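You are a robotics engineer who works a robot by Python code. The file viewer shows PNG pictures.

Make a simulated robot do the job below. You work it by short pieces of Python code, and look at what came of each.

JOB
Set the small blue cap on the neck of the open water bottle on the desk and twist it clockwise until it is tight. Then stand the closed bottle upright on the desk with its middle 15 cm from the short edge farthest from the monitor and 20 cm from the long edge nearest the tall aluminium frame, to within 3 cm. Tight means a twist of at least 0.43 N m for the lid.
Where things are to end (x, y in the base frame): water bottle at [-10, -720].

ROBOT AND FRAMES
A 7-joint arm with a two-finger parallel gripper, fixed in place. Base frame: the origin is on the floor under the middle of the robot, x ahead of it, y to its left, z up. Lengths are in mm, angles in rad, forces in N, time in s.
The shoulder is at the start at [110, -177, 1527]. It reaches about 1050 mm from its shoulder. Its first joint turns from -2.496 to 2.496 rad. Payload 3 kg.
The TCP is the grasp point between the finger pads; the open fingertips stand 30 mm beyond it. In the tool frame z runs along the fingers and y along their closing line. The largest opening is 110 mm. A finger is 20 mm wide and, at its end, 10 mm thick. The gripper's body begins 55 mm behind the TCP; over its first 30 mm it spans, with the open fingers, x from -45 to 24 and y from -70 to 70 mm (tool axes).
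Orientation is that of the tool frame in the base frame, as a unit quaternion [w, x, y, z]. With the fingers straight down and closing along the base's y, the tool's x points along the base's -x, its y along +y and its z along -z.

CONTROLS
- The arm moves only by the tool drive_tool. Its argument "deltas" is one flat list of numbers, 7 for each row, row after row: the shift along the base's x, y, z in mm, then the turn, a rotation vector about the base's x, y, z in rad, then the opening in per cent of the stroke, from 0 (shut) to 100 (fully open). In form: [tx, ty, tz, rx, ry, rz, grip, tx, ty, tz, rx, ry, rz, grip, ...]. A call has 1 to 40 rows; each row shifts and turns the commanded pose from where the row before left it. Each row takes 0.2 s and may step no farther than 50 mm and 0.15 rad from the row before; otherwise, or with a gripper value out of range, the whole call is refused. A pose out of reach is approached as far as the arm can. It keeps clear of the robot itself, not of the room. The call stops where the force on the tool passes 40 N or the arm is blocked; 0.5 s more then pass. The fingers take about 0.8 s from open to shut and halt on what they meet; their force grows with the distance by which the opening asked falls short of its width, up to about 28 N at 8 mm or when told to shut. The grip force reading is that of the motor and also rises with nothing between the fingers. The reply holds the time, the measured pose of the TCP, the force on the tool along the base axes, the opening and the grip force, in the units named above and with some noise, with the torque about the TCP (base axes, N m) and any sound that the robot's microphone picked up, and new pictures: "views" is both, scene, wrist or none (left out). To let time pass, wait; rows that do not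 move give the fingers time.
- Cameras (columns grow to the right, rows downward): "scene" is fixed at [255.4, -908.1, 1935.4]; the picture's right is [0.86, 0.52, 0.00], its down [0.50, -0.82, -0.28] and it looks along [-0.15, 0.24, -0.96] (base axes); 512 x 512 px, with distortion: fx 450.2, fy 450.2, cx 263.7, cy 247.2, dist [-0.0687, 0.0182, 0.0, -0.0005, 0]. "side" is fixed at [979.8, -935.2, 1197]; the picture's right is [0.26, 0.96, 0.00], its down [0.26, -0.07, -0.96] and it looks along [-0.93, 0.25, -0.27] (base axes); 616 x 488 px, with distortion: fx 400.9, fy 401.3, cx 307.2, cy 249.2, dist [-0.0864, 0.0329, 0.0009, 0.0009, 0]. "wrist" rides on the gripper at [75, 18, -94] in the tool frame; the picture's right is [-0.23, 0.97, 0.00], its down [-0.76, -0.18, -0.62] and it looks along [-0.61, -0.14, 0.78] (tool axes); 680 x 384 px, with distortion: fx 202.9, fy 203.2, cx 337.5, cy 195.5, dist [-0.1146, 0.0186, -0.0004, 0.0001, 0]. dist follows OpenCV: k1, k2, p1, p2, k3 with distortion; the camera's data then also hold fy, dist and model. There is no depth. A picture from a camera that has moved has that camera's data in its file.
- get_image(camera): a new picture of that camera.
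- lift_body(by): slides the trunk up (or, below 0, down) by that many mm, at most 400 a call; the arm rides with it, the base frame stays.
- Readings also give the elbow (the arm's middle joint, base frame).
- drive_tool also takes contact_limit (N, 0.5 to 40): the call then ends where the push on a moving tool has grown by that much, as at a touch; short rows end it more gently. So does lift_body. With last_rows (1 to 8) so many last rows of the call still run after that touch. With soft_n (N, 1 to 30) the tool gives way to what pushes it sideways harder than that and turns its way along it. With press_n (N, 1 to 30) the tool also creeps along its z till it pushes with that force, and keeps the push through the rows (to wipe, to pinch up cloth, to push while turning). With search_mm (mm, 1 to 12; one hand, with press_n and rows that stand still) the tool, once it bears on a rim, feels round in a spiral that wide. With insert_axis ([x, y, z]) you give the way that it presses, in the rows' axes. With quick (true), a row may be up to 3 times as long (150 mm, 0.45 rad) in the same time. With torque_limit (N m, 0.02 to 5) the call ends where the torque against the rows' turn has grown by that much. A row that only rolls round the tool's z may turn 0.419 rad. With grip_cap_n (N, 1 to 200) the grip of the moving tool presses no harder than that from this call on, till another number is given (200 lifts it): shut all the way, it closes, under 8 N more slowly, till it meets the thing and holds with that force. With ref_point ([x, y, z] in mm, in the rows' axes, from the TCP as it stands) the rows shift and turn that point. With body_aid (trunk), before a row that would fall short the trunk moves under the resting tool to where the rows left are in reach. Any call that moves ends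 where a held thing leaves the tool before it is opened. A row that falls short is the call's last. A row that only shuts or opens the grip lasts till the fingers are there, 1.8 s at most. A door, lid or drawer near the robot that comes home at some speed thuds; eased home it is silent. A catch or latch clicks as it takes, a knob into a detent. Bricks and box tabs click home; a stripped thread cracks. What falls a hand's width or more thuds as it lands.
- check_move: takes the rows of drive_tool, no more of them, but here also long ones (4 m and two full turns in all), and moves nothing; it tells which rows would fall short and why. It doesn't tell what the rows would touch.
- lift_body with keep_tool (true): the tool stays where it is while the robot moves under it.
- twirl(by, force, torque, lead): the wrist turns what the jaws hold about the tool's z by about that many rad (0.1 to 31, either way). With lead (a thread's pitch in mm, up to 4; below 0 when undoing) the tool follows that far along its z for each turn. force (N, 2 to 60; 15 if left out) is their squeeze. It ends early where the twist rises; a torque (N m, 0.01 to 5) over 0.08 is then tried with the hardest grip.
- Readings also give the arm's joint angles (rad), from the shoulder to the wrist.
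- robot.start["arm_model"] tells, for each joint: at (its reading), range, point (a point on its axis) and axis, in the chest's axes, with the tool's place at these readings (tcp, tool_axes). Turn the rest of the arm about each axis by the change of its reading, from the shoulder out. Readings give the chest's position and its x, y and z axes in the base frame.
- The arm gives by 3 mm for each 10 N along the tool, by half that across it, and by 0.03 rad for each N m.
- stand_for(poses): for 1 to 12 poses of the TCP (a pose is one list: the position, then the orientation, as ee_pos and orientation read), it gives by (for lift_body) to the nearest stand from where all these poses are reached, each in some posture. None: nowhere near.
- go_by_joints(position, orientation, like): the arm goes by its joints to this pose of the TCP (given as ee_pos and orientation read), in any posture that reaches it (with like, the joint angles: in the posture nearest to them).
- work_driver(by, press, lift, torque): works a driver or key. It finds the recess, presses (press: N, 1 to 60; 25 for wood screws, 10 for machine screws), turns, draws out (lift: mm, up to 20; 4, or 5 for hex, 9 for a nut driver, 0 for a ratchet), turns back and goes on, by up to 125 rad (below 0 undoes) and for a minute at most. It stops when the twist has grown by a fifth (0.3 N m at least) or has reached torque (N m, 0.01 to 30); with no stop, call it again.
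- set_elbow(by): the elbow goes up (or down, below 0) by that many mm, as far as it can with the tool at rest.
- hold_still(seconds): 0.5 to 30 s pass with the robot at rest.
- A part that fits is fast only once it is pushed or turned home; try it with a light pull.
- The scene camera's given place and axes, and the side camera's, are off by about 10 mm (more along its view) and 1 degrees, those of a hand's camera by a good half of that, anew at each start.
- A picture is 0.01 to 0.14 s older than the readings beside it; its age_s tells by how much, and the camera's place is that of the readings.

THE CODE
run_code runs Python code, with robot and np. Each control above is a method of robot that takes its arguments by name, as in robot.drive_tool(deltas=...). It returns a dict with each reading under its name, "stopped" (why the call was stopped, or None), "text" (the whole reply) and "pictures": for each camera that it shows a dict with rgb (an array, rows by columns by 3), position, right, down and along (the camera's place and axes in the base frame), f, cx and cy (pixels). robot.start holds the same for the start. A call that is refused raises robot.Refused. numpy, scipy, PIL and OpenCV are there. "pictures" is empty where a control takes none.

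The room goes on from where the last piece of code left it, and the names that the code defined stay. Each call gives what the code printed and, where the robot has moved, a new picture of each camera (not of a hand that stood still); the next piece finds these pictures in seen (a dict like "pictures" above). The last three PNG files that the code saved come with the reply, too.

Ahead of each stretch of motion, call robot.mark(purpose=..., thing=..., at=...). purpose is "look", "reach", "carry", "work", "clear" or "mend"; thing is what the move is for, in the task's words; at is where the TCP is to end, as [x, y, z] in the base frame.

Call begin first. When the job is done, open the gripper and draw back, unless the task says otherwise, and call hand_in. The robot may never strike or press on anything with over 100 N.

Request:
begin()

```text
The code runs in /workdir/runs/start0.
clock: 0.0
ee_pos: [-262.1, -715.0, 1241.7]
orientation: [0.0, 0.0, 1.0, 0.001]
contact_force: [-1.2, 0.4, 0.8]
moment: [0.02, 0.01, 0.0]
width: 110.1
finger_force: 0.0
joint angles: [1.578, 0.583, 0.393, 0.086, -0.14, -0.679, -2.419]
elbow: [-99.9, -568.9, 1447.0]
trunk travel left (down, up): [-834.0, 56.0]
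chest position: [-1.0, -4.5, 1441.7]
chest axes: [[1.0, 0.0, 0.0009], [0.0, 1.0, 0.0034], [-0.0009, -0.0034, 1.0]]
at 0 s; pictures: scene, wrist, side
```

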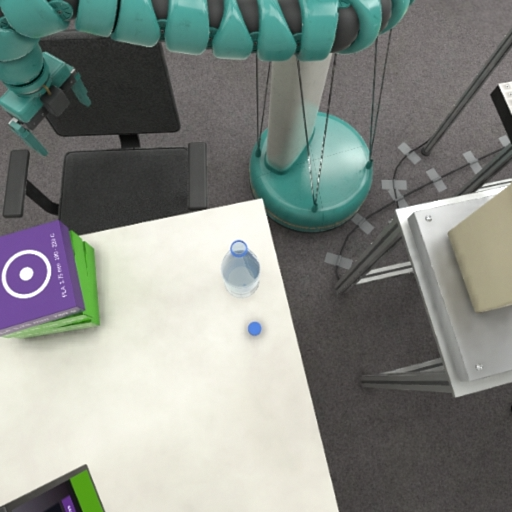

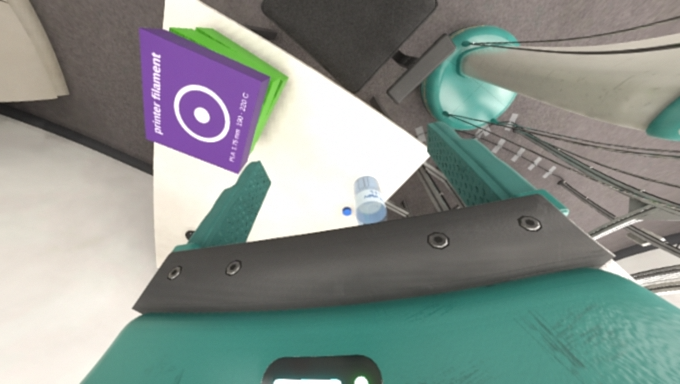

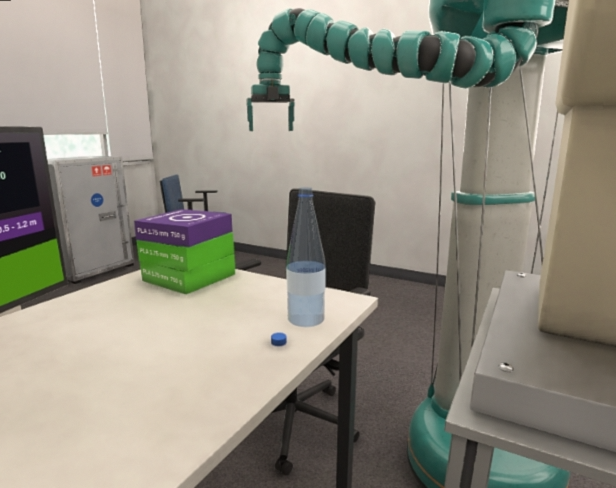

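```python
import cv2, json
from PIL import Image
S=robot.start
for k,v in S.items():
    if k!='pictures': print(k, v)
for k,p in S['pictures'].items():
    print(k,{a:(b if a!='rgb' else b.shape) for a,b in p.items()})
def crop(p,x0,y0,x1,y1,s,name):
    im=Image.fromarray(np.asarray(p['rgb']).astype(np.uint8)).crop((x0,y0,x1,y1)).resize(((x1-x0)*s,(y1-y0)*s),Image.BICUBIC); im.save(name)
P=S['pictures']
crop(P['scene'],200,225,290,345,8,'a.png')
crop(P['side'],250,175,350,355,6,'b.png')
crop(P['wrist'],320,160,410,240,10,'c.png')
```

```text
stopped None
text clock: 0.0
ee_pos: [-262.1, -715.0, 1241.7]
orientation: [0.0, 0.0, 1.0, 0.001]
contact_force: [-1.2, 0.4, 0.8]
moment: [0.02, 0.01, 0.0]
width: 110.1
finger_force: 0.0
joint angles: [1.578, 0.583, 0.393, 0.086, -0.14, -0.679, -2.419]
elbow: [-99.9, -568.9, 1447.0]
trunk travel left (down, up): [-834.0, 56.0]
chest position: [-1.0, -4.5, 1441.7]
chest axes: [[1.0, 0.0, 0.0009], [0.0, 1.0, 0.0034], [-0.0009, -0.0034, 1.0]]
clock 0.0
ee_pos [-262.1, -715.0, 1241.7]
orientation [0.0, 0.0, 1.0, 0.001]
contact_force [-1.2, 0.4, 0.8]
moment [0.02, 0.01, 0.0]
width 110.1
finger_force 0.0
joint angles [1.578, 0.583, 0.393, 0.086, -0.14, -0.679, -2.419]
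elbow [-99.9, -568.9, 1447.0]
trunk travel left (down, up) [-834.0, 56.0]
chest position [-1.0, -4.5, 1441.7]
chest axes [[1.0, 0.0, 0.0009], [0.0, 1.0, 0.0034], [-0.0009, -0.0034, 1.0]]
arm_model {'at': [1.5776, 0.58329, 0.39287, 0.0857, -0.13998, -0.67823, -2.41868], 'range': [[-2.46091, 2.46091], [-0.41888, 0.64577], [-0.62832, 0.62832], [-0.29671, 0.64577], [-2.86234, 2.86234], [-0.68068, 0.68068], [-3.00197, 3.00197]], 'point': [[111.4, -172.0, 85.6], [110.6, -268.3, -79.1], [84.8, -391.4, -56.3], [-98.3, -563.0, 9.5], [-141.9, -601.3, 38.9], [-260.0, -705.7, 1.6], [-260.1, -706.0, -58.4]], 'axis': [[-0.0009, -0.0034, -1.0], [-2.9999, 0.0204, 0.0027], [-0.0042, -0.3627, -1.9668], [-2.8085, 2.8021, -0.5107], [-0.6699, -0.5891, 0.4519], [-1.9847, 2.2497, -0.0095], [-0.0018, -0.0058, -1.0]], 'slides': [False, False, False, False, False, False, False], 'tcp': [-260.4, -706.8, -193.4], 'tool_axes': [[-1.0, 0.0001, 0.0018], [0.0001, 1.0, -0.0058], [-0.0018, -0.0058, -1.0]]}
scene {'position': array([ 255.4, -908.1, 1935.4]), 'right': array([0.8564, 0.5164, 0.    ]), 'down': array([ 0.4951, -0.8211, -0.2841]), 'along': array([-0.1467,  0.2433, -0.9588]), 'f': 450.2, 'cx': 263.7, 'cy': 247.2, 'fy': 450.2, 'dist': array([-0.0687,  0.0182,  0.    , -0.0005,  0.    ]), 'model': 'radial', 'age_s': 0.041, 'rgb': (512, 512, 3)}
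wrist {'position': array([-339. , -698. , 1338.6]), 'right': array([2.277e-01, 9.737e-01, 8.000e-04]), 'down': array([ 0.7614, -0.1785,  0.6232]), 'along': array([ 0.607 , -0.1413, -0.7821]), 'f': 202.9, 'cx': 337.5, 'cy': 195.5, 'fy': 203.2, 'dist': array([-1.146e-01,  1.860e-02, -4.000e-04,  1.000e-04,  0.000e+00]), 'model': 'radial', 'age_s': 0.053, 'rgb': (384, 680, 3)}
side {'position': array([ 979.8, -935.2, 1197. ]), 'right': array([0.2629, 0.9648, 0.    ]), 'down': array([ 0.2629, -0.0716, -0.9622]), 'along': array([-0.9283,  0.253 , -0.2725]), 'f': 400.9, 'cx': 307.2, 'cy': 249.2, 'fy': 401.3, 'dist': array([-0.0864,  0.0329,  0.0009,  0.0009,  0.    ]), 'model': 'radial', 'age_s': 0.04, 'rgb': (488, 616, 3)}
at 0 s; pictures: a.png, b.png, c.png
```

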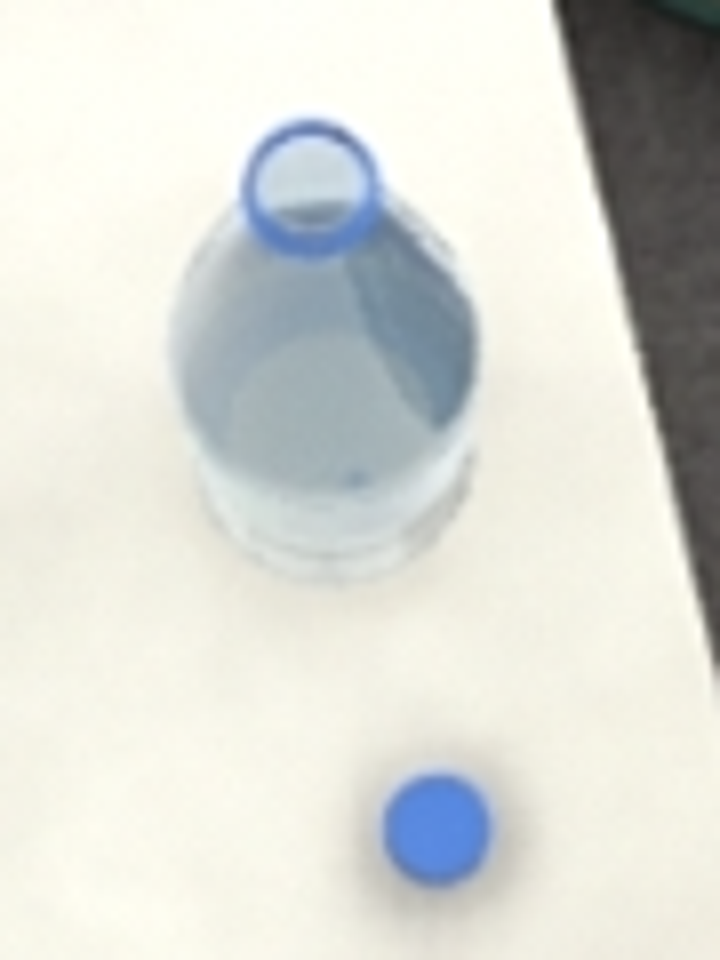

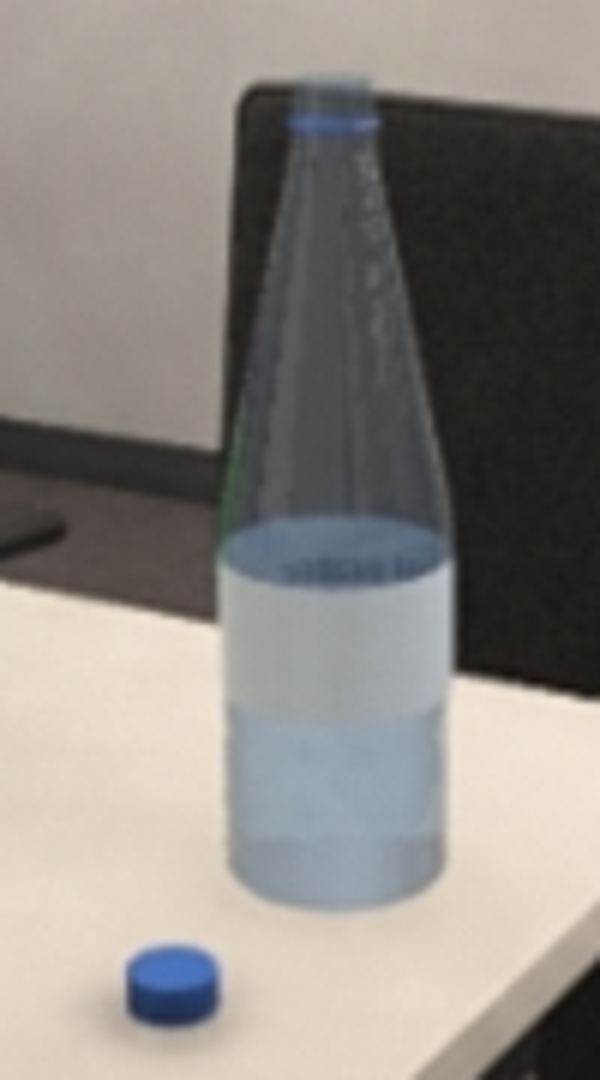

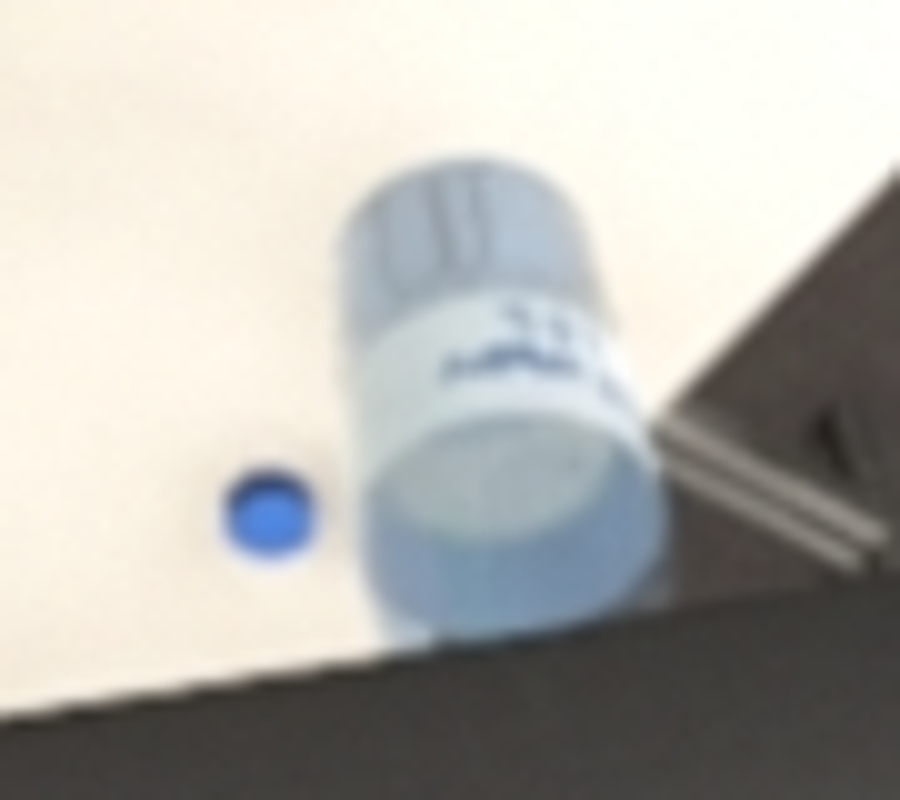

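```python
from scipy.spatial.transform import Rotation as Rot
from scipy.optimize import least_squares
def K(p): return np.array([[p['f'],0,p['cx']],[0,p['fy'],p['cy']],[0,0,1.]])
def Rc(p): return np.array([p['right'],p['down'],p['along']]).T
def ray(p,u,v):
    n=cv2.undistortPointsIter(np.array([[[u,v]]],float),K(p),np.array(p['dist'],float),None,None,(3,100,1e-9))[0,0]
    d=Rc(p)@np.array([n[0],n[1],1]); return np.array(p['position'],float),d/np.linalg.norm(d)
def proj(p,X):
    X=np.atleast_2d(np.array(X,float)); c=(X-p['position'])@Rc(p)
    uv,_=cv2.projectPoints(c,np.zeros(3),np.zeros(3),K(p),np.array(p['dist'],float)); return uv[:,0]
def tri(obs):
    A=np.zeros((3,3));b=np.zeros(3);rs=[]
    for p,u,v in obs:
        o,d=ray(p,u,v);M=np.eye(3)-np.outer(d,d);A+=M;b+=M@o;rs.append((o,M))
    X=np.linalg.solve(A,b); return X.round(1),[round(float(np.linalg.norm(M@(X-o))),1) for o,M in rs]
def onz(p,u,v,z):
    o,d=ray(p,u,v); return o+d*(z-o[2])/d[2]
def c2(x0,y0,s,x,y): return (x0+x/s-0.5,y0+y/s-0.5)
cap_sc=c2(200,225,8,438,827); cap_si=c2(250,175,6,173,967); cap_w=c2(320,160,10,270,525)
print('cap',tri([(P['scene'],*cap_sc),(P['side'],*cap_si)]),tri([(P['scene'],*cap_sc),(P['side'],*cap_si),(P['wrist'],*cap_w)]))
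ring_sc=c2(200,225,8,312,188); ring_si=c2(250,175,6,335,124)
print('ring',tri([(P['scene'],*ring_sc),(P['side'],*ring_si)]))
print('corner',tri([(P['scene'],262,198.5),(P['side'],377,297),(P['wrist'],430,154)]))
crop(P['scene'],0,30,130,170,7,'a.png')
crop(P['side'],230,50,320,145,10,'b.png')
crop(P['side'],0,0,616,488,2,'c.png')
```

```text
cap (array([ 169. , -796. ,  759.5]), [13.3, 13.3]) (array([ 178. , -793.2,  770.2]), [19.6, 9.9, 11.6])
ring (array([  81.1, -704.7, 1062.8]), [9.7, 9.7])
corner (array([   6.8, -476.2,  757.9]), [15.9, 11.9, 5.9])
at 0 s; pictures: a.png, b.png, c.png
```

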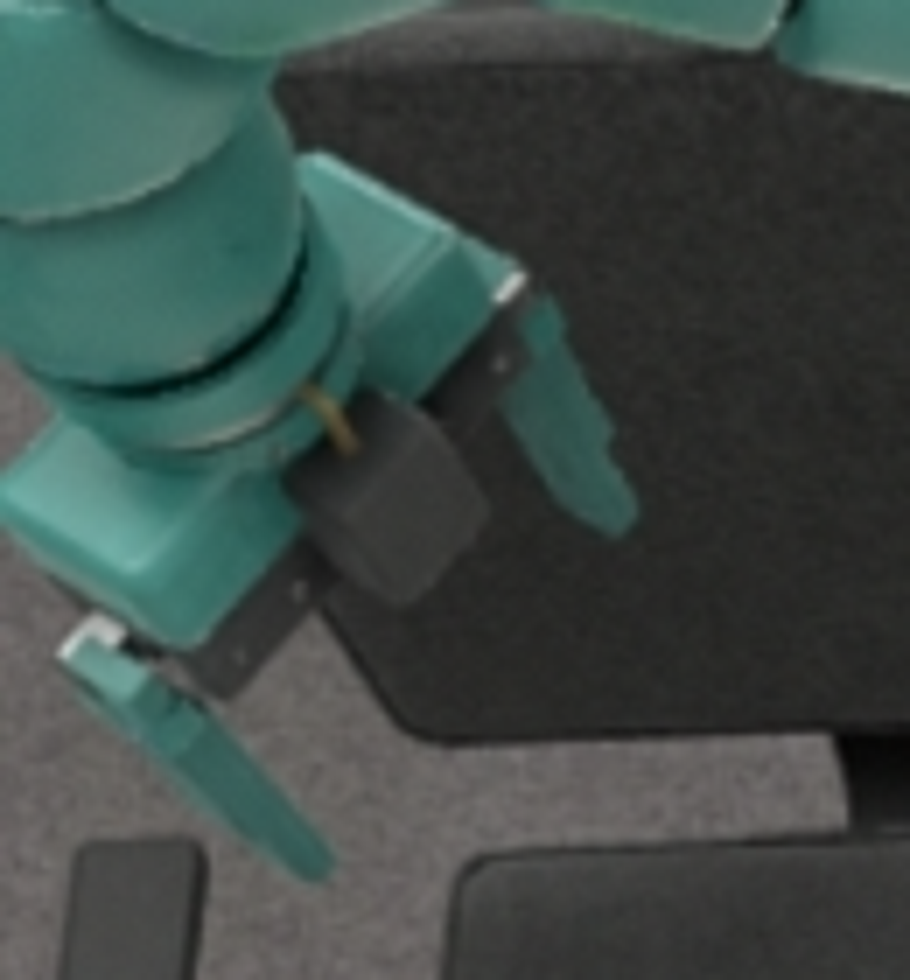

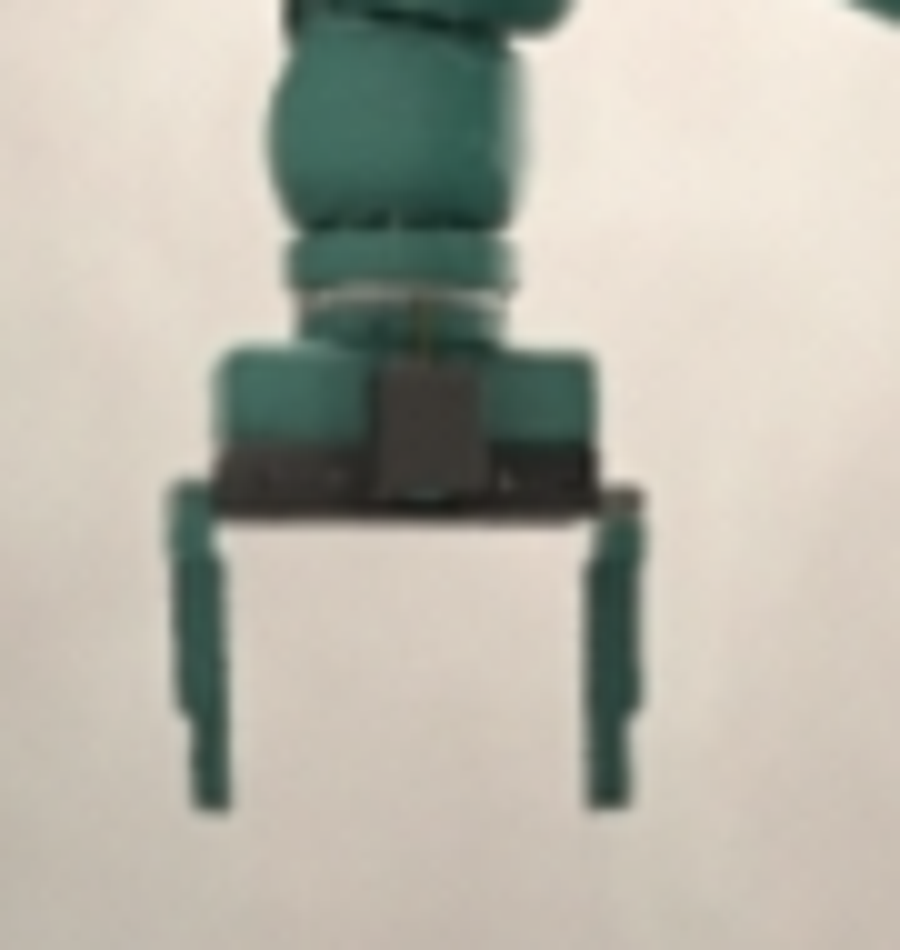

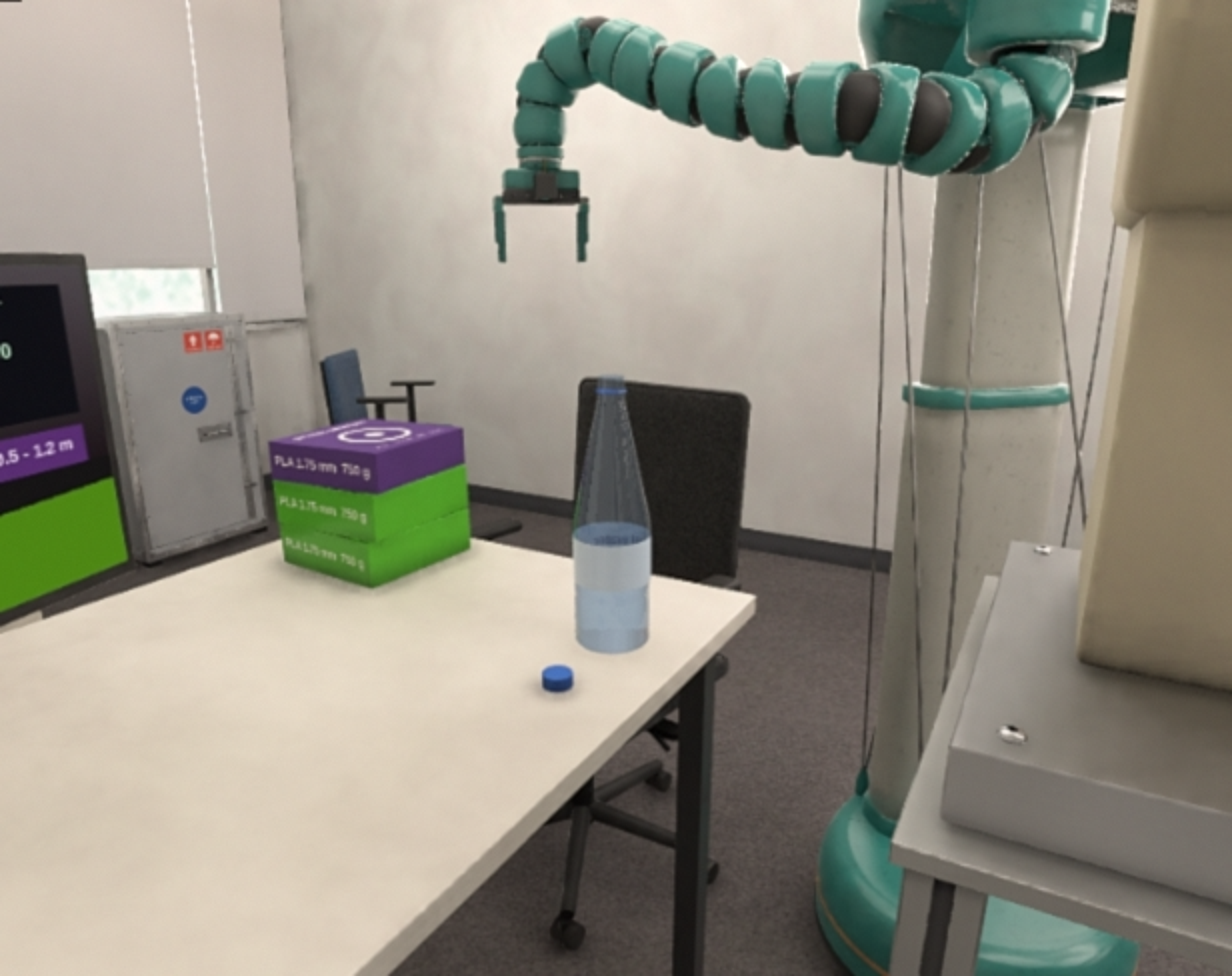

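```python
AM=S['arm_model']
def rx(a): return Rot.from_rotvec([a,0,0]).as_matrix()
def ry(a): return Rot.from_rotvec([0,a,0]).as_matrix()
def rz(a): return Rot.from_rotvec([0,0,a]).as_matrix()
def fk(q,sh):
    p=np.array(sh,float); R=rz(-q[0]); pts=[p.copy()]
    def adv(L):
        nonlocal p
        p=p+R@np.array([0,0,-L]); pts.append(p.copy())
    adv(85)
    for i in range(3): R=R@ry(-q[1]); adv(65)
    for i in range(2): R=R@rx(-q[2]); adv(65)
    for i in range(4): R=R@ry(-q[3]); adv(65)
    R=R@rz(-q[4]); adv(60)
    for i in range(3): R=R@ry(-q[5]); adv(65 if i<2 else 60)
    R=R@rz(-q[6]); adv(135)
    return np.array(pts),R
pts,R=fk(AM['at'],AM['point'][0]); print(pts.round(1)); print(R.round(3))
sh0=np.array(S['chest position'])+np.array(S['chest axes']).T@np.array(AM['point'][0]); print(sh0)
pts,R=fk(AM['at'],sh0); print(pts[-1],R.round(3))
def quat(yaw):
    q=(Rot.from_rotvec([0,0,yaw])*Rot.from_quat([0,1,0,0])).as_quat(); return [float(q[3]),float(q[0]),float(q[1]),float(q[2])]
for yaw in (0,0.8):
    r=robot.check_move(deltas=[437,-80,-60,0,0,yaw,55, 0,0,-400,0,0,0,55, 0,0,360,0,0,0,55,-94,90,0,0,0,0,55,0,0,-45,0,0,0,55]); print(r)
print(robot.stand_for(poses=[[175,-795,782]+quat(0.8),[81,-705,1095]+quat(0.8),[-10,-720,1095]+quat(0.8)]))
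```

```text
[[ 1.114e+02 -1.720e+02  8.560e+01]
 [ 1.114e+02 -1.720e+02  6.000e-01]
 [ 1.112e+02 -2.078e+02 -5.370e+01]
 [ 1.107e+02 -2.676e+02 -7.920e+01]
 [ 1.103e+02 -3.315e+02 -6.760e+01]
 [ 8.500e+01 -3.904e+02 -5.690e+01]
 [ 3.870e+01 -4.353e+02 -4.880e+01]
 [-7.400e+00 -4.791e+02 -3.510e+01]
 [-5.300e+01 -5.213e+02 -1.620e+01]
 [-9.770e+01 -5.618e+02  8.000e+00]
 [-1.413e+02 -6.002e+02  3.720e+01]
 [-1.815e+02 -6.357e+02  6.420e+01]
 [-2.291e+02 -6.777e+02  5.050e+01]
 [-2.597e+02 -7.048e+02 -0.000e+00]
 [-2.598e+02 -7.050e+02 -6.000e+01]
 [-2.599e+02 -7.053e+02 -1.950e+02]]
[[ 1.    -0.     0.001]
 [ 0.     1.     0.002]
 [-0.001 -0.002  1.   ]]
[ 110.32296 -176.79104 1526.81546]
[-260.93108946 -710.0835998  1246.18451594] [[ 1.    -0.     0.001]
 [ 0.     1.     0.002]
 [-0.001 -0.002  1.   ]]
{'stopped': None, 'text': 'would fall short: row 1, 2, 3, 4, 5 (row 1: joint 3, 6 at its end (1 is at the shoulder); short by 173.0 mm and 0.0 rad; no clear posture reaches the last pose from here; it does with the tool turned by [-0.262, 0.0, 0.0] rad about the base axes; with body_aid the robot looks for a place from which the rows are in reach)', 'would fall short': 'row 1, 2, 3, 4, 5 (row 1: joint 3, 6 at its end (1 is at the shoulder); short by 173.0 mm and 0.0 rad; no clear posture reaches the last pose from here; it does with the tool turned by [-0.262, 0.0, 0.0] rad about the base axes; with body_aid the robot looks for a place from which the rows are in reach)', 'pictures': {}}
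{'stopped': None, 'text': 'would fall short: row 1, 2, 3, 4, 5 (row 1: joint 3, 6 at its end (1 is at the shoulder); short by 179.0 mm and 0.314 rad; no clear posture reaches the last pose from here; it does with the tool turned by [-0.175, -0.192, 0.0] rad about the base axes; with body_aid the robot looks for a place from which the rows are in reach)', 'would fall short': 'row 1, 2, 3, 4, 5 (row 1: joint 3, 6 at its end (1 is at the shoulder); short by 179.0 mm and 0.314 rad; no clear posture reaches the last pose from here; it does with the tool turned by [-0.175, -0.192, 0.0] rad about the base axes; with body_aid the robot looks for a place from which the rows are in reach)', 'pictures': {}}
{'stopped': None, 'text': 'by: None', 'by': None, 'pictures': {}}
at 0 s; pictures: scene, wrist, side
```

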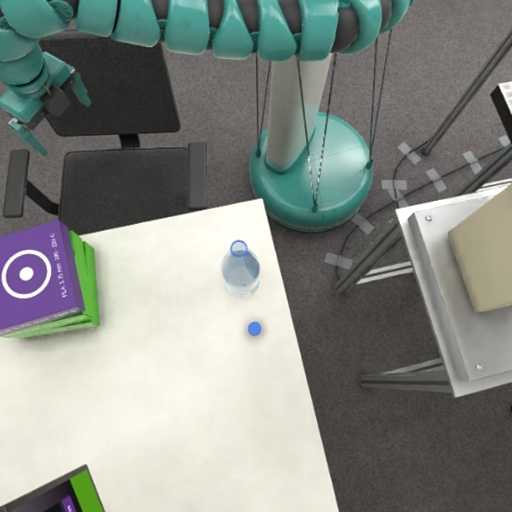

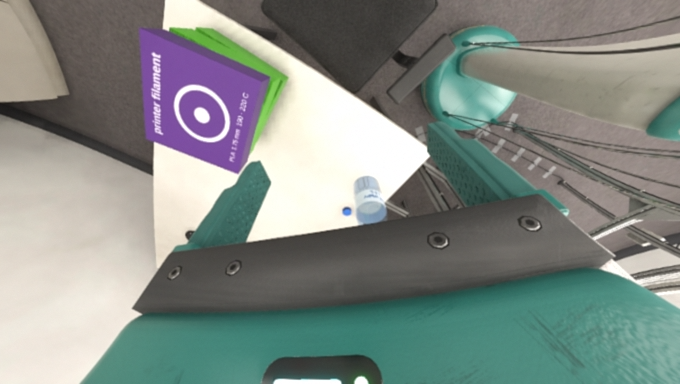

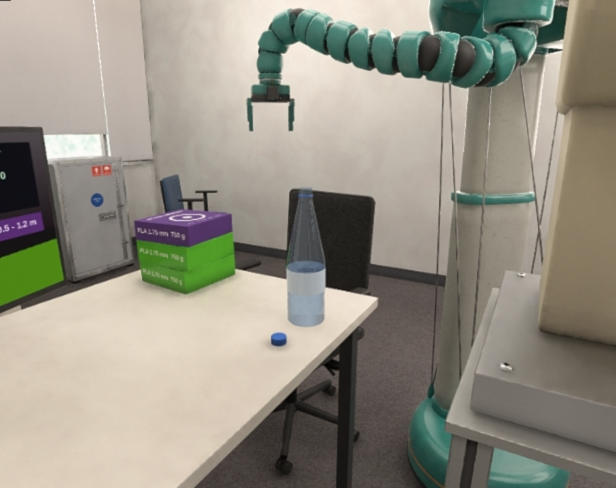

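```python
import math
def rx(a): c,s=math.cos(a),math.sin(a); return np.array([[1,0,0],[0,c,-s],[0,s,c]])
def ry(a): c,s=math.cos(a),math.sin(a); return np.array([[c,0,s],[0,1,0],[-s,0,c]])
def rz(a): c,s=math.cos(a),math.sin(a); return np.array([[c,-s,0],[s,c,0],[0,0,1]])
rng=np.array(AM['range'])
# vertical-tool family: q2,q3,q4 free -> q5,q6 follow
def fam(q2,q3,q4,sgn=-1):
    R=ry(-3*q2)@rx(-2*q3)@ry(-4*q4)
    d=R.T@np.array([0,0,-1.])
    ang=math.acos(np.clip(-d[2],-1,1)); q6=sgn*ang/3
    # rz(-q5) @ [sin(3q6),0,-cos] = d
    q5=-math.atan2(sgn*d[1],sgn*d[0])
    return np.array([0,q2,q3,q4,q5,q6,0])
T=[]
for q2 in np.linspace(*rng[1],44):
  for q3 in np.linspace(0,rng[2][1],14):
    for q4 in np.linspace(*rng[3],44):
        q=fam(q2,q3,q4)
        if abs(q[5])>0.68: continue
        p,_=fk(q,[0,0,0]); T.append([*q[1:6],np.hypot(*p[-1][:2]),p[-1][2]])
T=np.array(T)
for r in (500,530,557,590,622,650):
    m=abs(T[:,5]-r)<6
    for q3 in np.unique(T[:,1])[::2].tolist()+[T[:,1].max()]:
        mm=m&(T[:,1]==q3)
        if mm.any(): print(r,round(q3,2),T[mm,6].min().round(),T[mm,6].max().round())
for ps in ([175,-795,782],[175,-795,1130],[81,-705,1095],[81,-705,1130],[-10,-720,1095],[-10,-720,1130]):
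    print(ps,robot.stand_for(poses=[ps+quat(0.8)])['by'])
```

```text
500 0.0 -847.0 -663.0
500 0.1 -842.0 -682.0
500 0.19 -840.0 -713.0
500 0.29 -826.0 -714.0
500 0.39 -806.0 -654.0
500 0.48 -777.0 -620.0
500 0.58 -745.0 -542.0
500 0.63 -727.0 -524.0
530 0.0 -812.0 -652.0
530 0.1 -816.0 -649.0
530 0.19 -808.0 -637.0
530 0.29 -791.0 -618.0
530 0.39 -767.0 -592.0
530 0.48 -739.0 -561.0
530 0.58 -702.0 -536.0
530 0.63 -682.0 -515.0
557 0.0 -788.0 -649.0
557 0.1 -784.0 -650.0
557 0.19 -774.0 -637.0
557 0.29 -753.0 -622.0
557 0.39 -730.0 -598.0
557 0.48 -699.0 -550.0
557 0.58 -661.0 -520.0
557 0.63 -634.0 -496.0
590 0.0 -737.0 -573.0
590 0.1 -734.0 -575.0
590 0.19 -722.0 -542.0
590 0.29 -707.0 -565.0
590 0.39 -680.0 -531.0
590 0.48 -640.0 -519.0
590 0.58 -580.0 -485.0
590 0.63 -539.0 -270.0
622 0.0 -689.0 -538.0
622 0.1 -686.0 -499.0
622 0.19 -666.0 -505.0
622 0.29 -648.0 -497.0
622 0.39 -612.0 -491.0
622 0.48 -558.0 -251.0
622 0.58 -451.0 -346.0
650 0.0 -633.0 -455.0
650 0.1 -625.0 -458.0
650 0.19 -600.0 -444.0
650 0.29 -575.0 -435.0
650 0.39 -520.0 -249.0
[175, -795, 782] -300.0
[175, -795, 1130] 0.0
[81, -705, 1095] None
[81, -705, 1130] None
[-10, -720, 1095] None
[-10, -720, 1130] None
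at 0 s; pictures: scene, wrist, side
```

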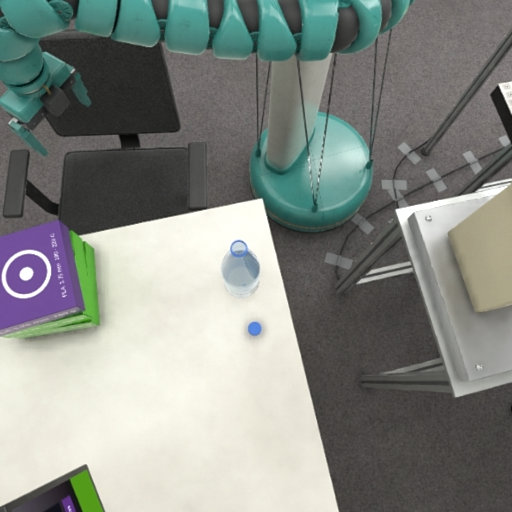

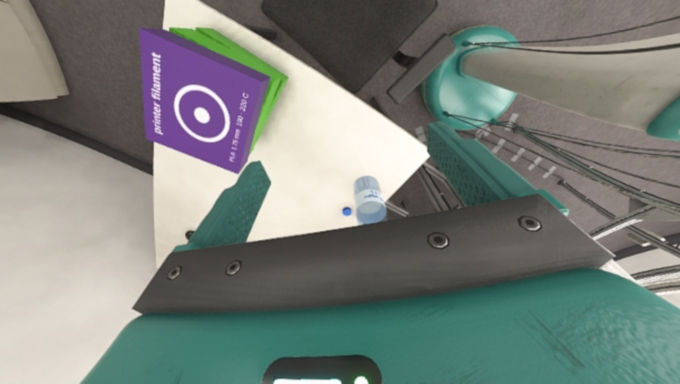

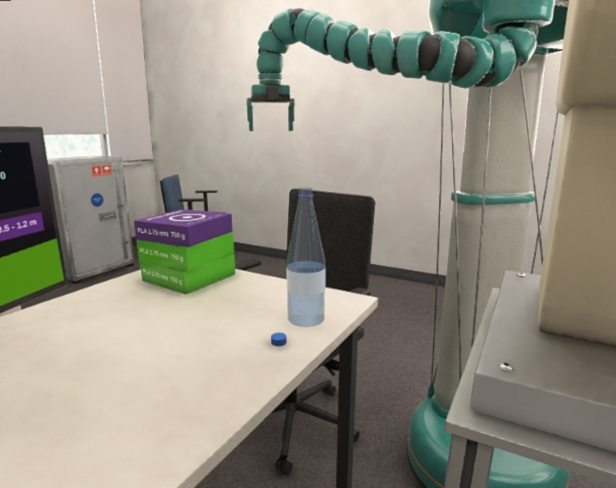

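```python
def avg(cam,n=6):
    L=[]
    for i in range(n):
        r=robot.get_image(camera=cam); L.append(r['pictures'][cam])
    p=dict(L[0]); p['rgb']=np.mean([np.asarray(l['rgb'],float) for l in L],0)
    for k in ('position','right','down','along'): p[k]=np.mean([l[k] for l in L],0)
    return p,r
P0={}
for c in ('scene','side','wrist'): P0[c],r=avg(c)
print(r['text']); print(P0['wrist']['position'])
crop(P0['scene'],0,205,130,350,8,'a.png')
crop(P0['side'],125,200,245,300,9,'b.png')
crop(P0['wrist'],130,15,300,185,6,'c.png')
```

```text
taken
[-339.  -698.  1338.6]
at 0 s; pictures: a.png, b.png, c.png
```

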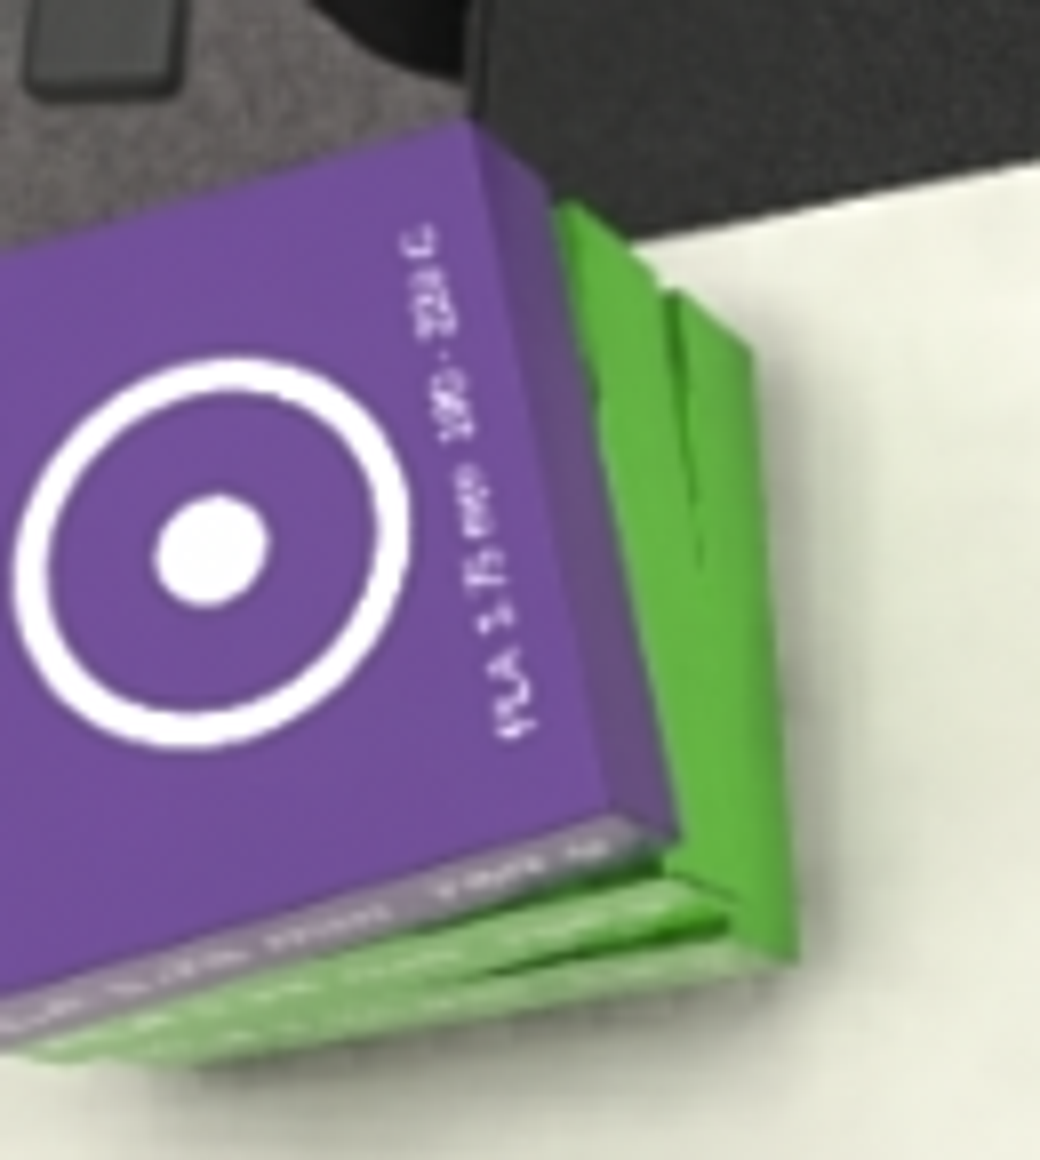

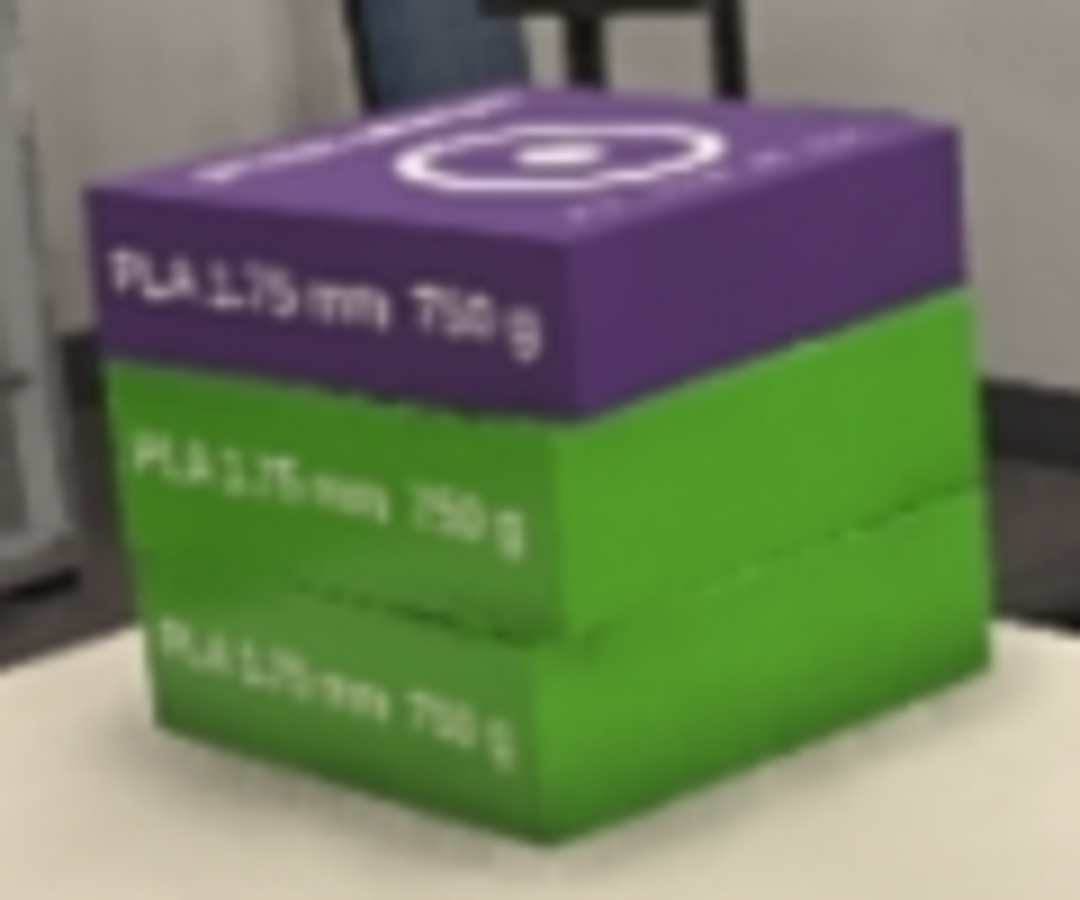

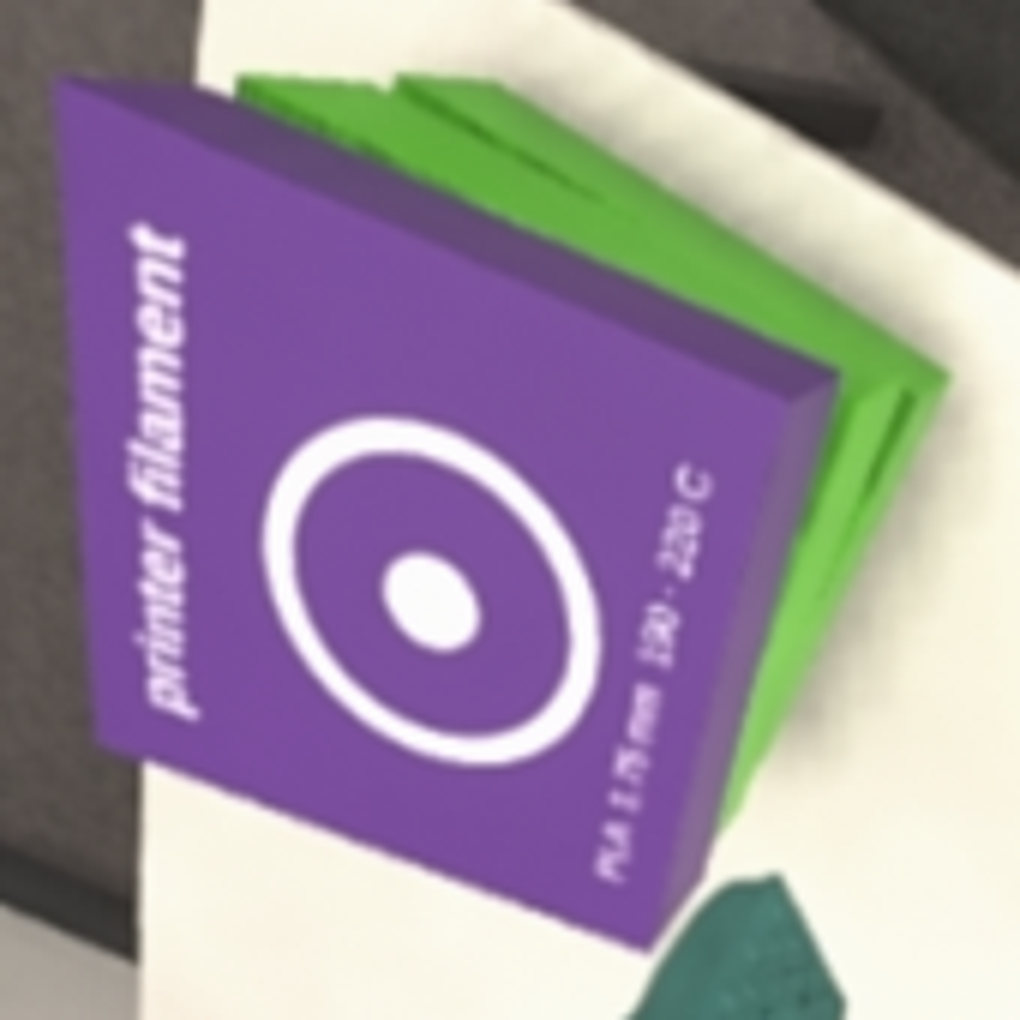

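```python
def multi(items,name,s=None):
    ims=[Image.fromarray(np.asarray(p['rgb']).astype(np.uint8)).crop((x0,y0,x1,y1)).resize(((x1-x0)*k,(y1-y0)*k),Image.BICUBIC) for p,x0,y0,x1,y1,k in items]
    W=sum(i.width for i in ims);H=max(i.height for i in ims);o=Image.new('RGB',(W,H));x=0
    for i in ims:o.paste(i,(x,0));x+=i.width
    o.save(name)
multi([(P0['scene'],240,180,280,220,10),(P0['side'],350,280,390,320,10),(P0['wrist'],405,130,445,170,10)],'a.png')
crop(P0['wrist'],170,100,580,270,3,'b.png')
multi([(P0['scene'],222,232,256,266,18),(P0['side'],289,178,323,212,18)],'c.png')
```

```text
at 0 s; pictures: a.png, b.png, c.png
```

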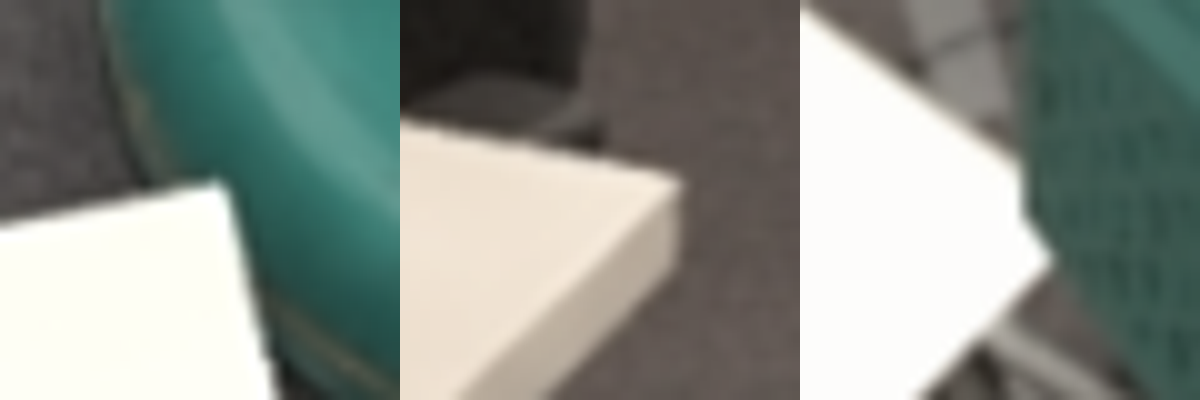

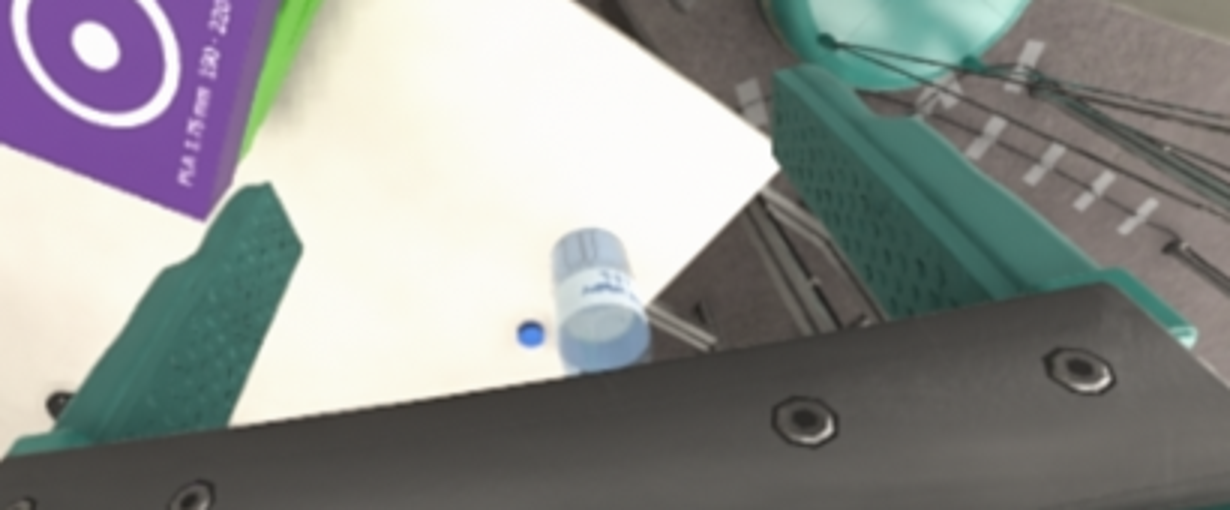

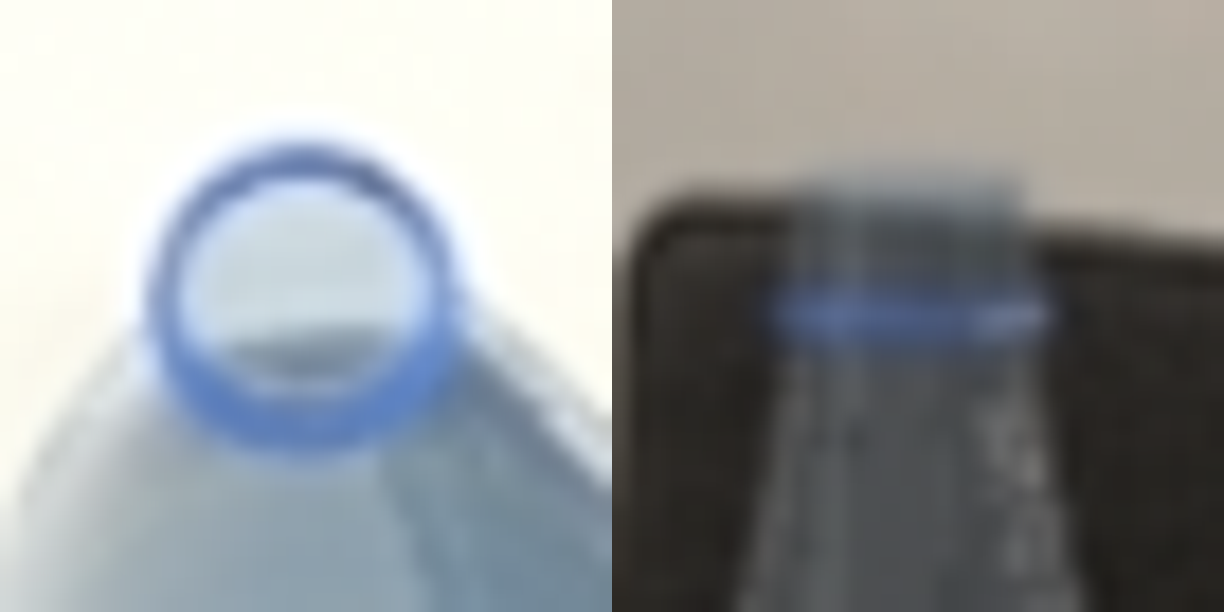

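```python
def Rq(o): return Rot.from_quat([o[1],o[2],o[3],o[0]]).as_matrix()
R0=Rq(S['orientation']); t0=np.array(S['ee_pos'])
wpos=R0.T@(P['wrist']['position']-t0); wR=R0.T@Rc(P['wrist']); print(wpos)
def ortho(M): u,s,v=np.linalg.svd(M); return u@v
def cam(name,x,pose=None):
    i={'scene':0,'side':1,'wrist':2}[name]; d=x[6*i:6*i+6]; p=dict(P[name])
    if name=='wrist':
        R,t=pose; M=R@ortho(wR)@Rot.from_rotvec(d[3:]).as_matrix(); o=t+R@(wpos+wR@d[:3])
    else:
        M0=ortho(Rc(P[name])); M=M0@Rot.from_rotvec(d[3:]).as_matrix(); o=P[name]['position']+M0@d[:3]
    p.update(position=o,right=M[:,0],down=M[:,1],along=M[:,2]); return p
pose0=(R0,t0)
OBS=[] # cam, pose, landmark name or tool point, uv, sigma
def ob(c,pose,l,uv,s=0.5): OBS.append((c,pose,l,np.array(uv,float),s))
sc=lambda x,y:c2(0,205,8,x,y); si=lambda x,y:c2(125,200,9,x,y); wr=lambda x,y:c2(130,15,6,x,y)
for l,a,b,c in [('dot',(212,550),(558,155),(431,601)),('pA',(468,117),(958,124),(790,403)),('pB',(610,812),(570,243),(648,955)),('pC',None,(84,188),(97,743)),('pD',None,(530,84),(52,73)),
                ('gA',(753,350),(994,664),(951,374)),('gB',(799,962),(548,850),None)]:
    if a: ob('scene',pose0,l,sc(*a))
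    if b: ob('side',pose0,l,si(*b))
    if c: ob('wrist',pose0,l,wr(*c))
ob('scene',pose0,'corner',c2(240,180,10,226,179)); ob('side',pose0,'corner',c2(350,280,10,287,178)); ob('wrist',pose0,'corner',c2(405,130,10,295,215),1.0)
ob('scene',pose0,'cap',cap_sc); ob('side',pose0,'cap',cap_si); ob('wrist',pose0,'cap',cap_w)
ob('scene',pose0,'ring',c2(222,232,18,304,302),0.3); ob('side',pose0,'ring',c2(289,178,18,913-612,318),0.3)
ob('side',pose0,(0,-60,30),c2(230,50,10,213,811)); ob('side',pose0,(0,60,30),c2(230,50,10,608,809))
ob('scene',pose0,(0,60,30),c2(0,30,7,620,522),1); ob('scene',pose0,(0,-60,30),c2(0,30,7,318,868),1)
for tp,uv in [((10,-55,30),(268,182)),((-10,-55,30),(303,250)),((10,55,30),(775,72)),((-10,55,30),(772,150))]: ob('wrist',pose0,tp,c2(170,100,3,*uv),1.5)
def solve(verbose=True):
    names=sorted({o[2] for o in OBS if isinstance(o[2],str)})
    x0=np.zeros(18+3*len(names))
    for i,n in enumerate(names): x0[18+3*i:21+3*i]=tri([(cam(o[0],x0,o[1]),*o[3]) for o in OBS if isinstance(o[2],str) and o[2]==n])[0]
    sig=np.array([7,7,14,.012,.012,.012]*2+[3,3,6,.007,.007,.007])
    def res(x):
        L={n:x[18+3*i:21+3*i] for i,n in enumerate(names)}; r=[]
        for c,pose,l,uv,s in OBS:
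            X=L[l] if isinstance(l,str) else pose[1]+pose[0]@np.array(l,float)
            r+=list((proj(cam(c,x,pose),X)[0]-uv)/s)
        r+=list(x[:18]/sig)
        r+=[(L[a][2]-L['corner'][2])/1. for a in('gA','gB')]+[(L[a][2]-L['dot'][2])/1. for a in('pA','pB','pC','pD')]+[(L['cap'][2]-L['corner'][2]-16)/2]
        return np.array(r)
    s=least_squares(res,x0,x_scale=np.r_[sig,np.ones(3*len(names))*5]); C=np.linalg.inv(s.jac.T@s.jac); sd=np.sqrt(np.diag(C))
    L={n:s.x[18+3*i:21+3*i] for i,n in enumerate(names)}
    if verbose:
        print('cams',s.x[:18].reshape(3,6).round(3))
        for i,n in enumerate(names): print(n,L[n].round(1),sd[18+3*i:21+3*i].round(1))
        for k,o in enumerate(OBS):
            e=s.fun[2*k:2*k+2]*o[4]
            if np.abs(e).max()>0.6: print('  res',o[0],o[2],e.round(1))
    return s.x,L
np.set_printoptions(suppress=True,linewidth=160)
X,L=solve()
```

```text
[ 76.9         17.19376581 -96.86580623]
cams [[-4.153 -4.293  8.953 -0.002  0.029 -0.026]
 [ 0.106 -2.812  6.91  -0.003 -0.004  0.001]
 [-1.715  8.561 15.07  -0.002 -0.004  0.006]]
cap [ 195.6 -791.   776.2] [4.  2.4 3.6]
corner [  20.2 -472.   760.7] [3.4 2.9 3.5]
dot [-283.5 -978.7  958.4] [1.8 2.1 2.3]
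gA [-283.  -841.7  761.2] [2.3 1.9 3.6]
gB [-144.5 -996.2  760.8] [2.9 2.6 3.6]
pA [-303.  -841.5  958.6] [1.5 1.4 2.3]
pB [-145.8 -975.3  958.2] [2.  2.1 2.3]
pC [ -278.7 -1133.6   957.9] [2.3 3.2 2.5]
pD [-436.7 -997.3  958.8] [2.2 2.4 2.4]
ring [  98.3 -703.2 1066.2] [2.8 1.7 2. ]
  res scene pA [0.7 0.3]
  res side pB [-0.6 -0.2]
  res side pD [-0.9 -0.3]
  res scene (0, 60, 30) [-1.5 -0.8]
  res scene (0, -60, 30) [-1.  -0.8]
  res wrist (10, -55, 30) [1.1 0. ]
  res wrist (-10, -55, 30) [1.6 0.7]
  res wrist (10, 55, 30) [-1.4 -0.5]
  res wrist (-10, 55, 30) [-0.7  2.5]
at 0 s; pictures: none, as the robot has not moved
```

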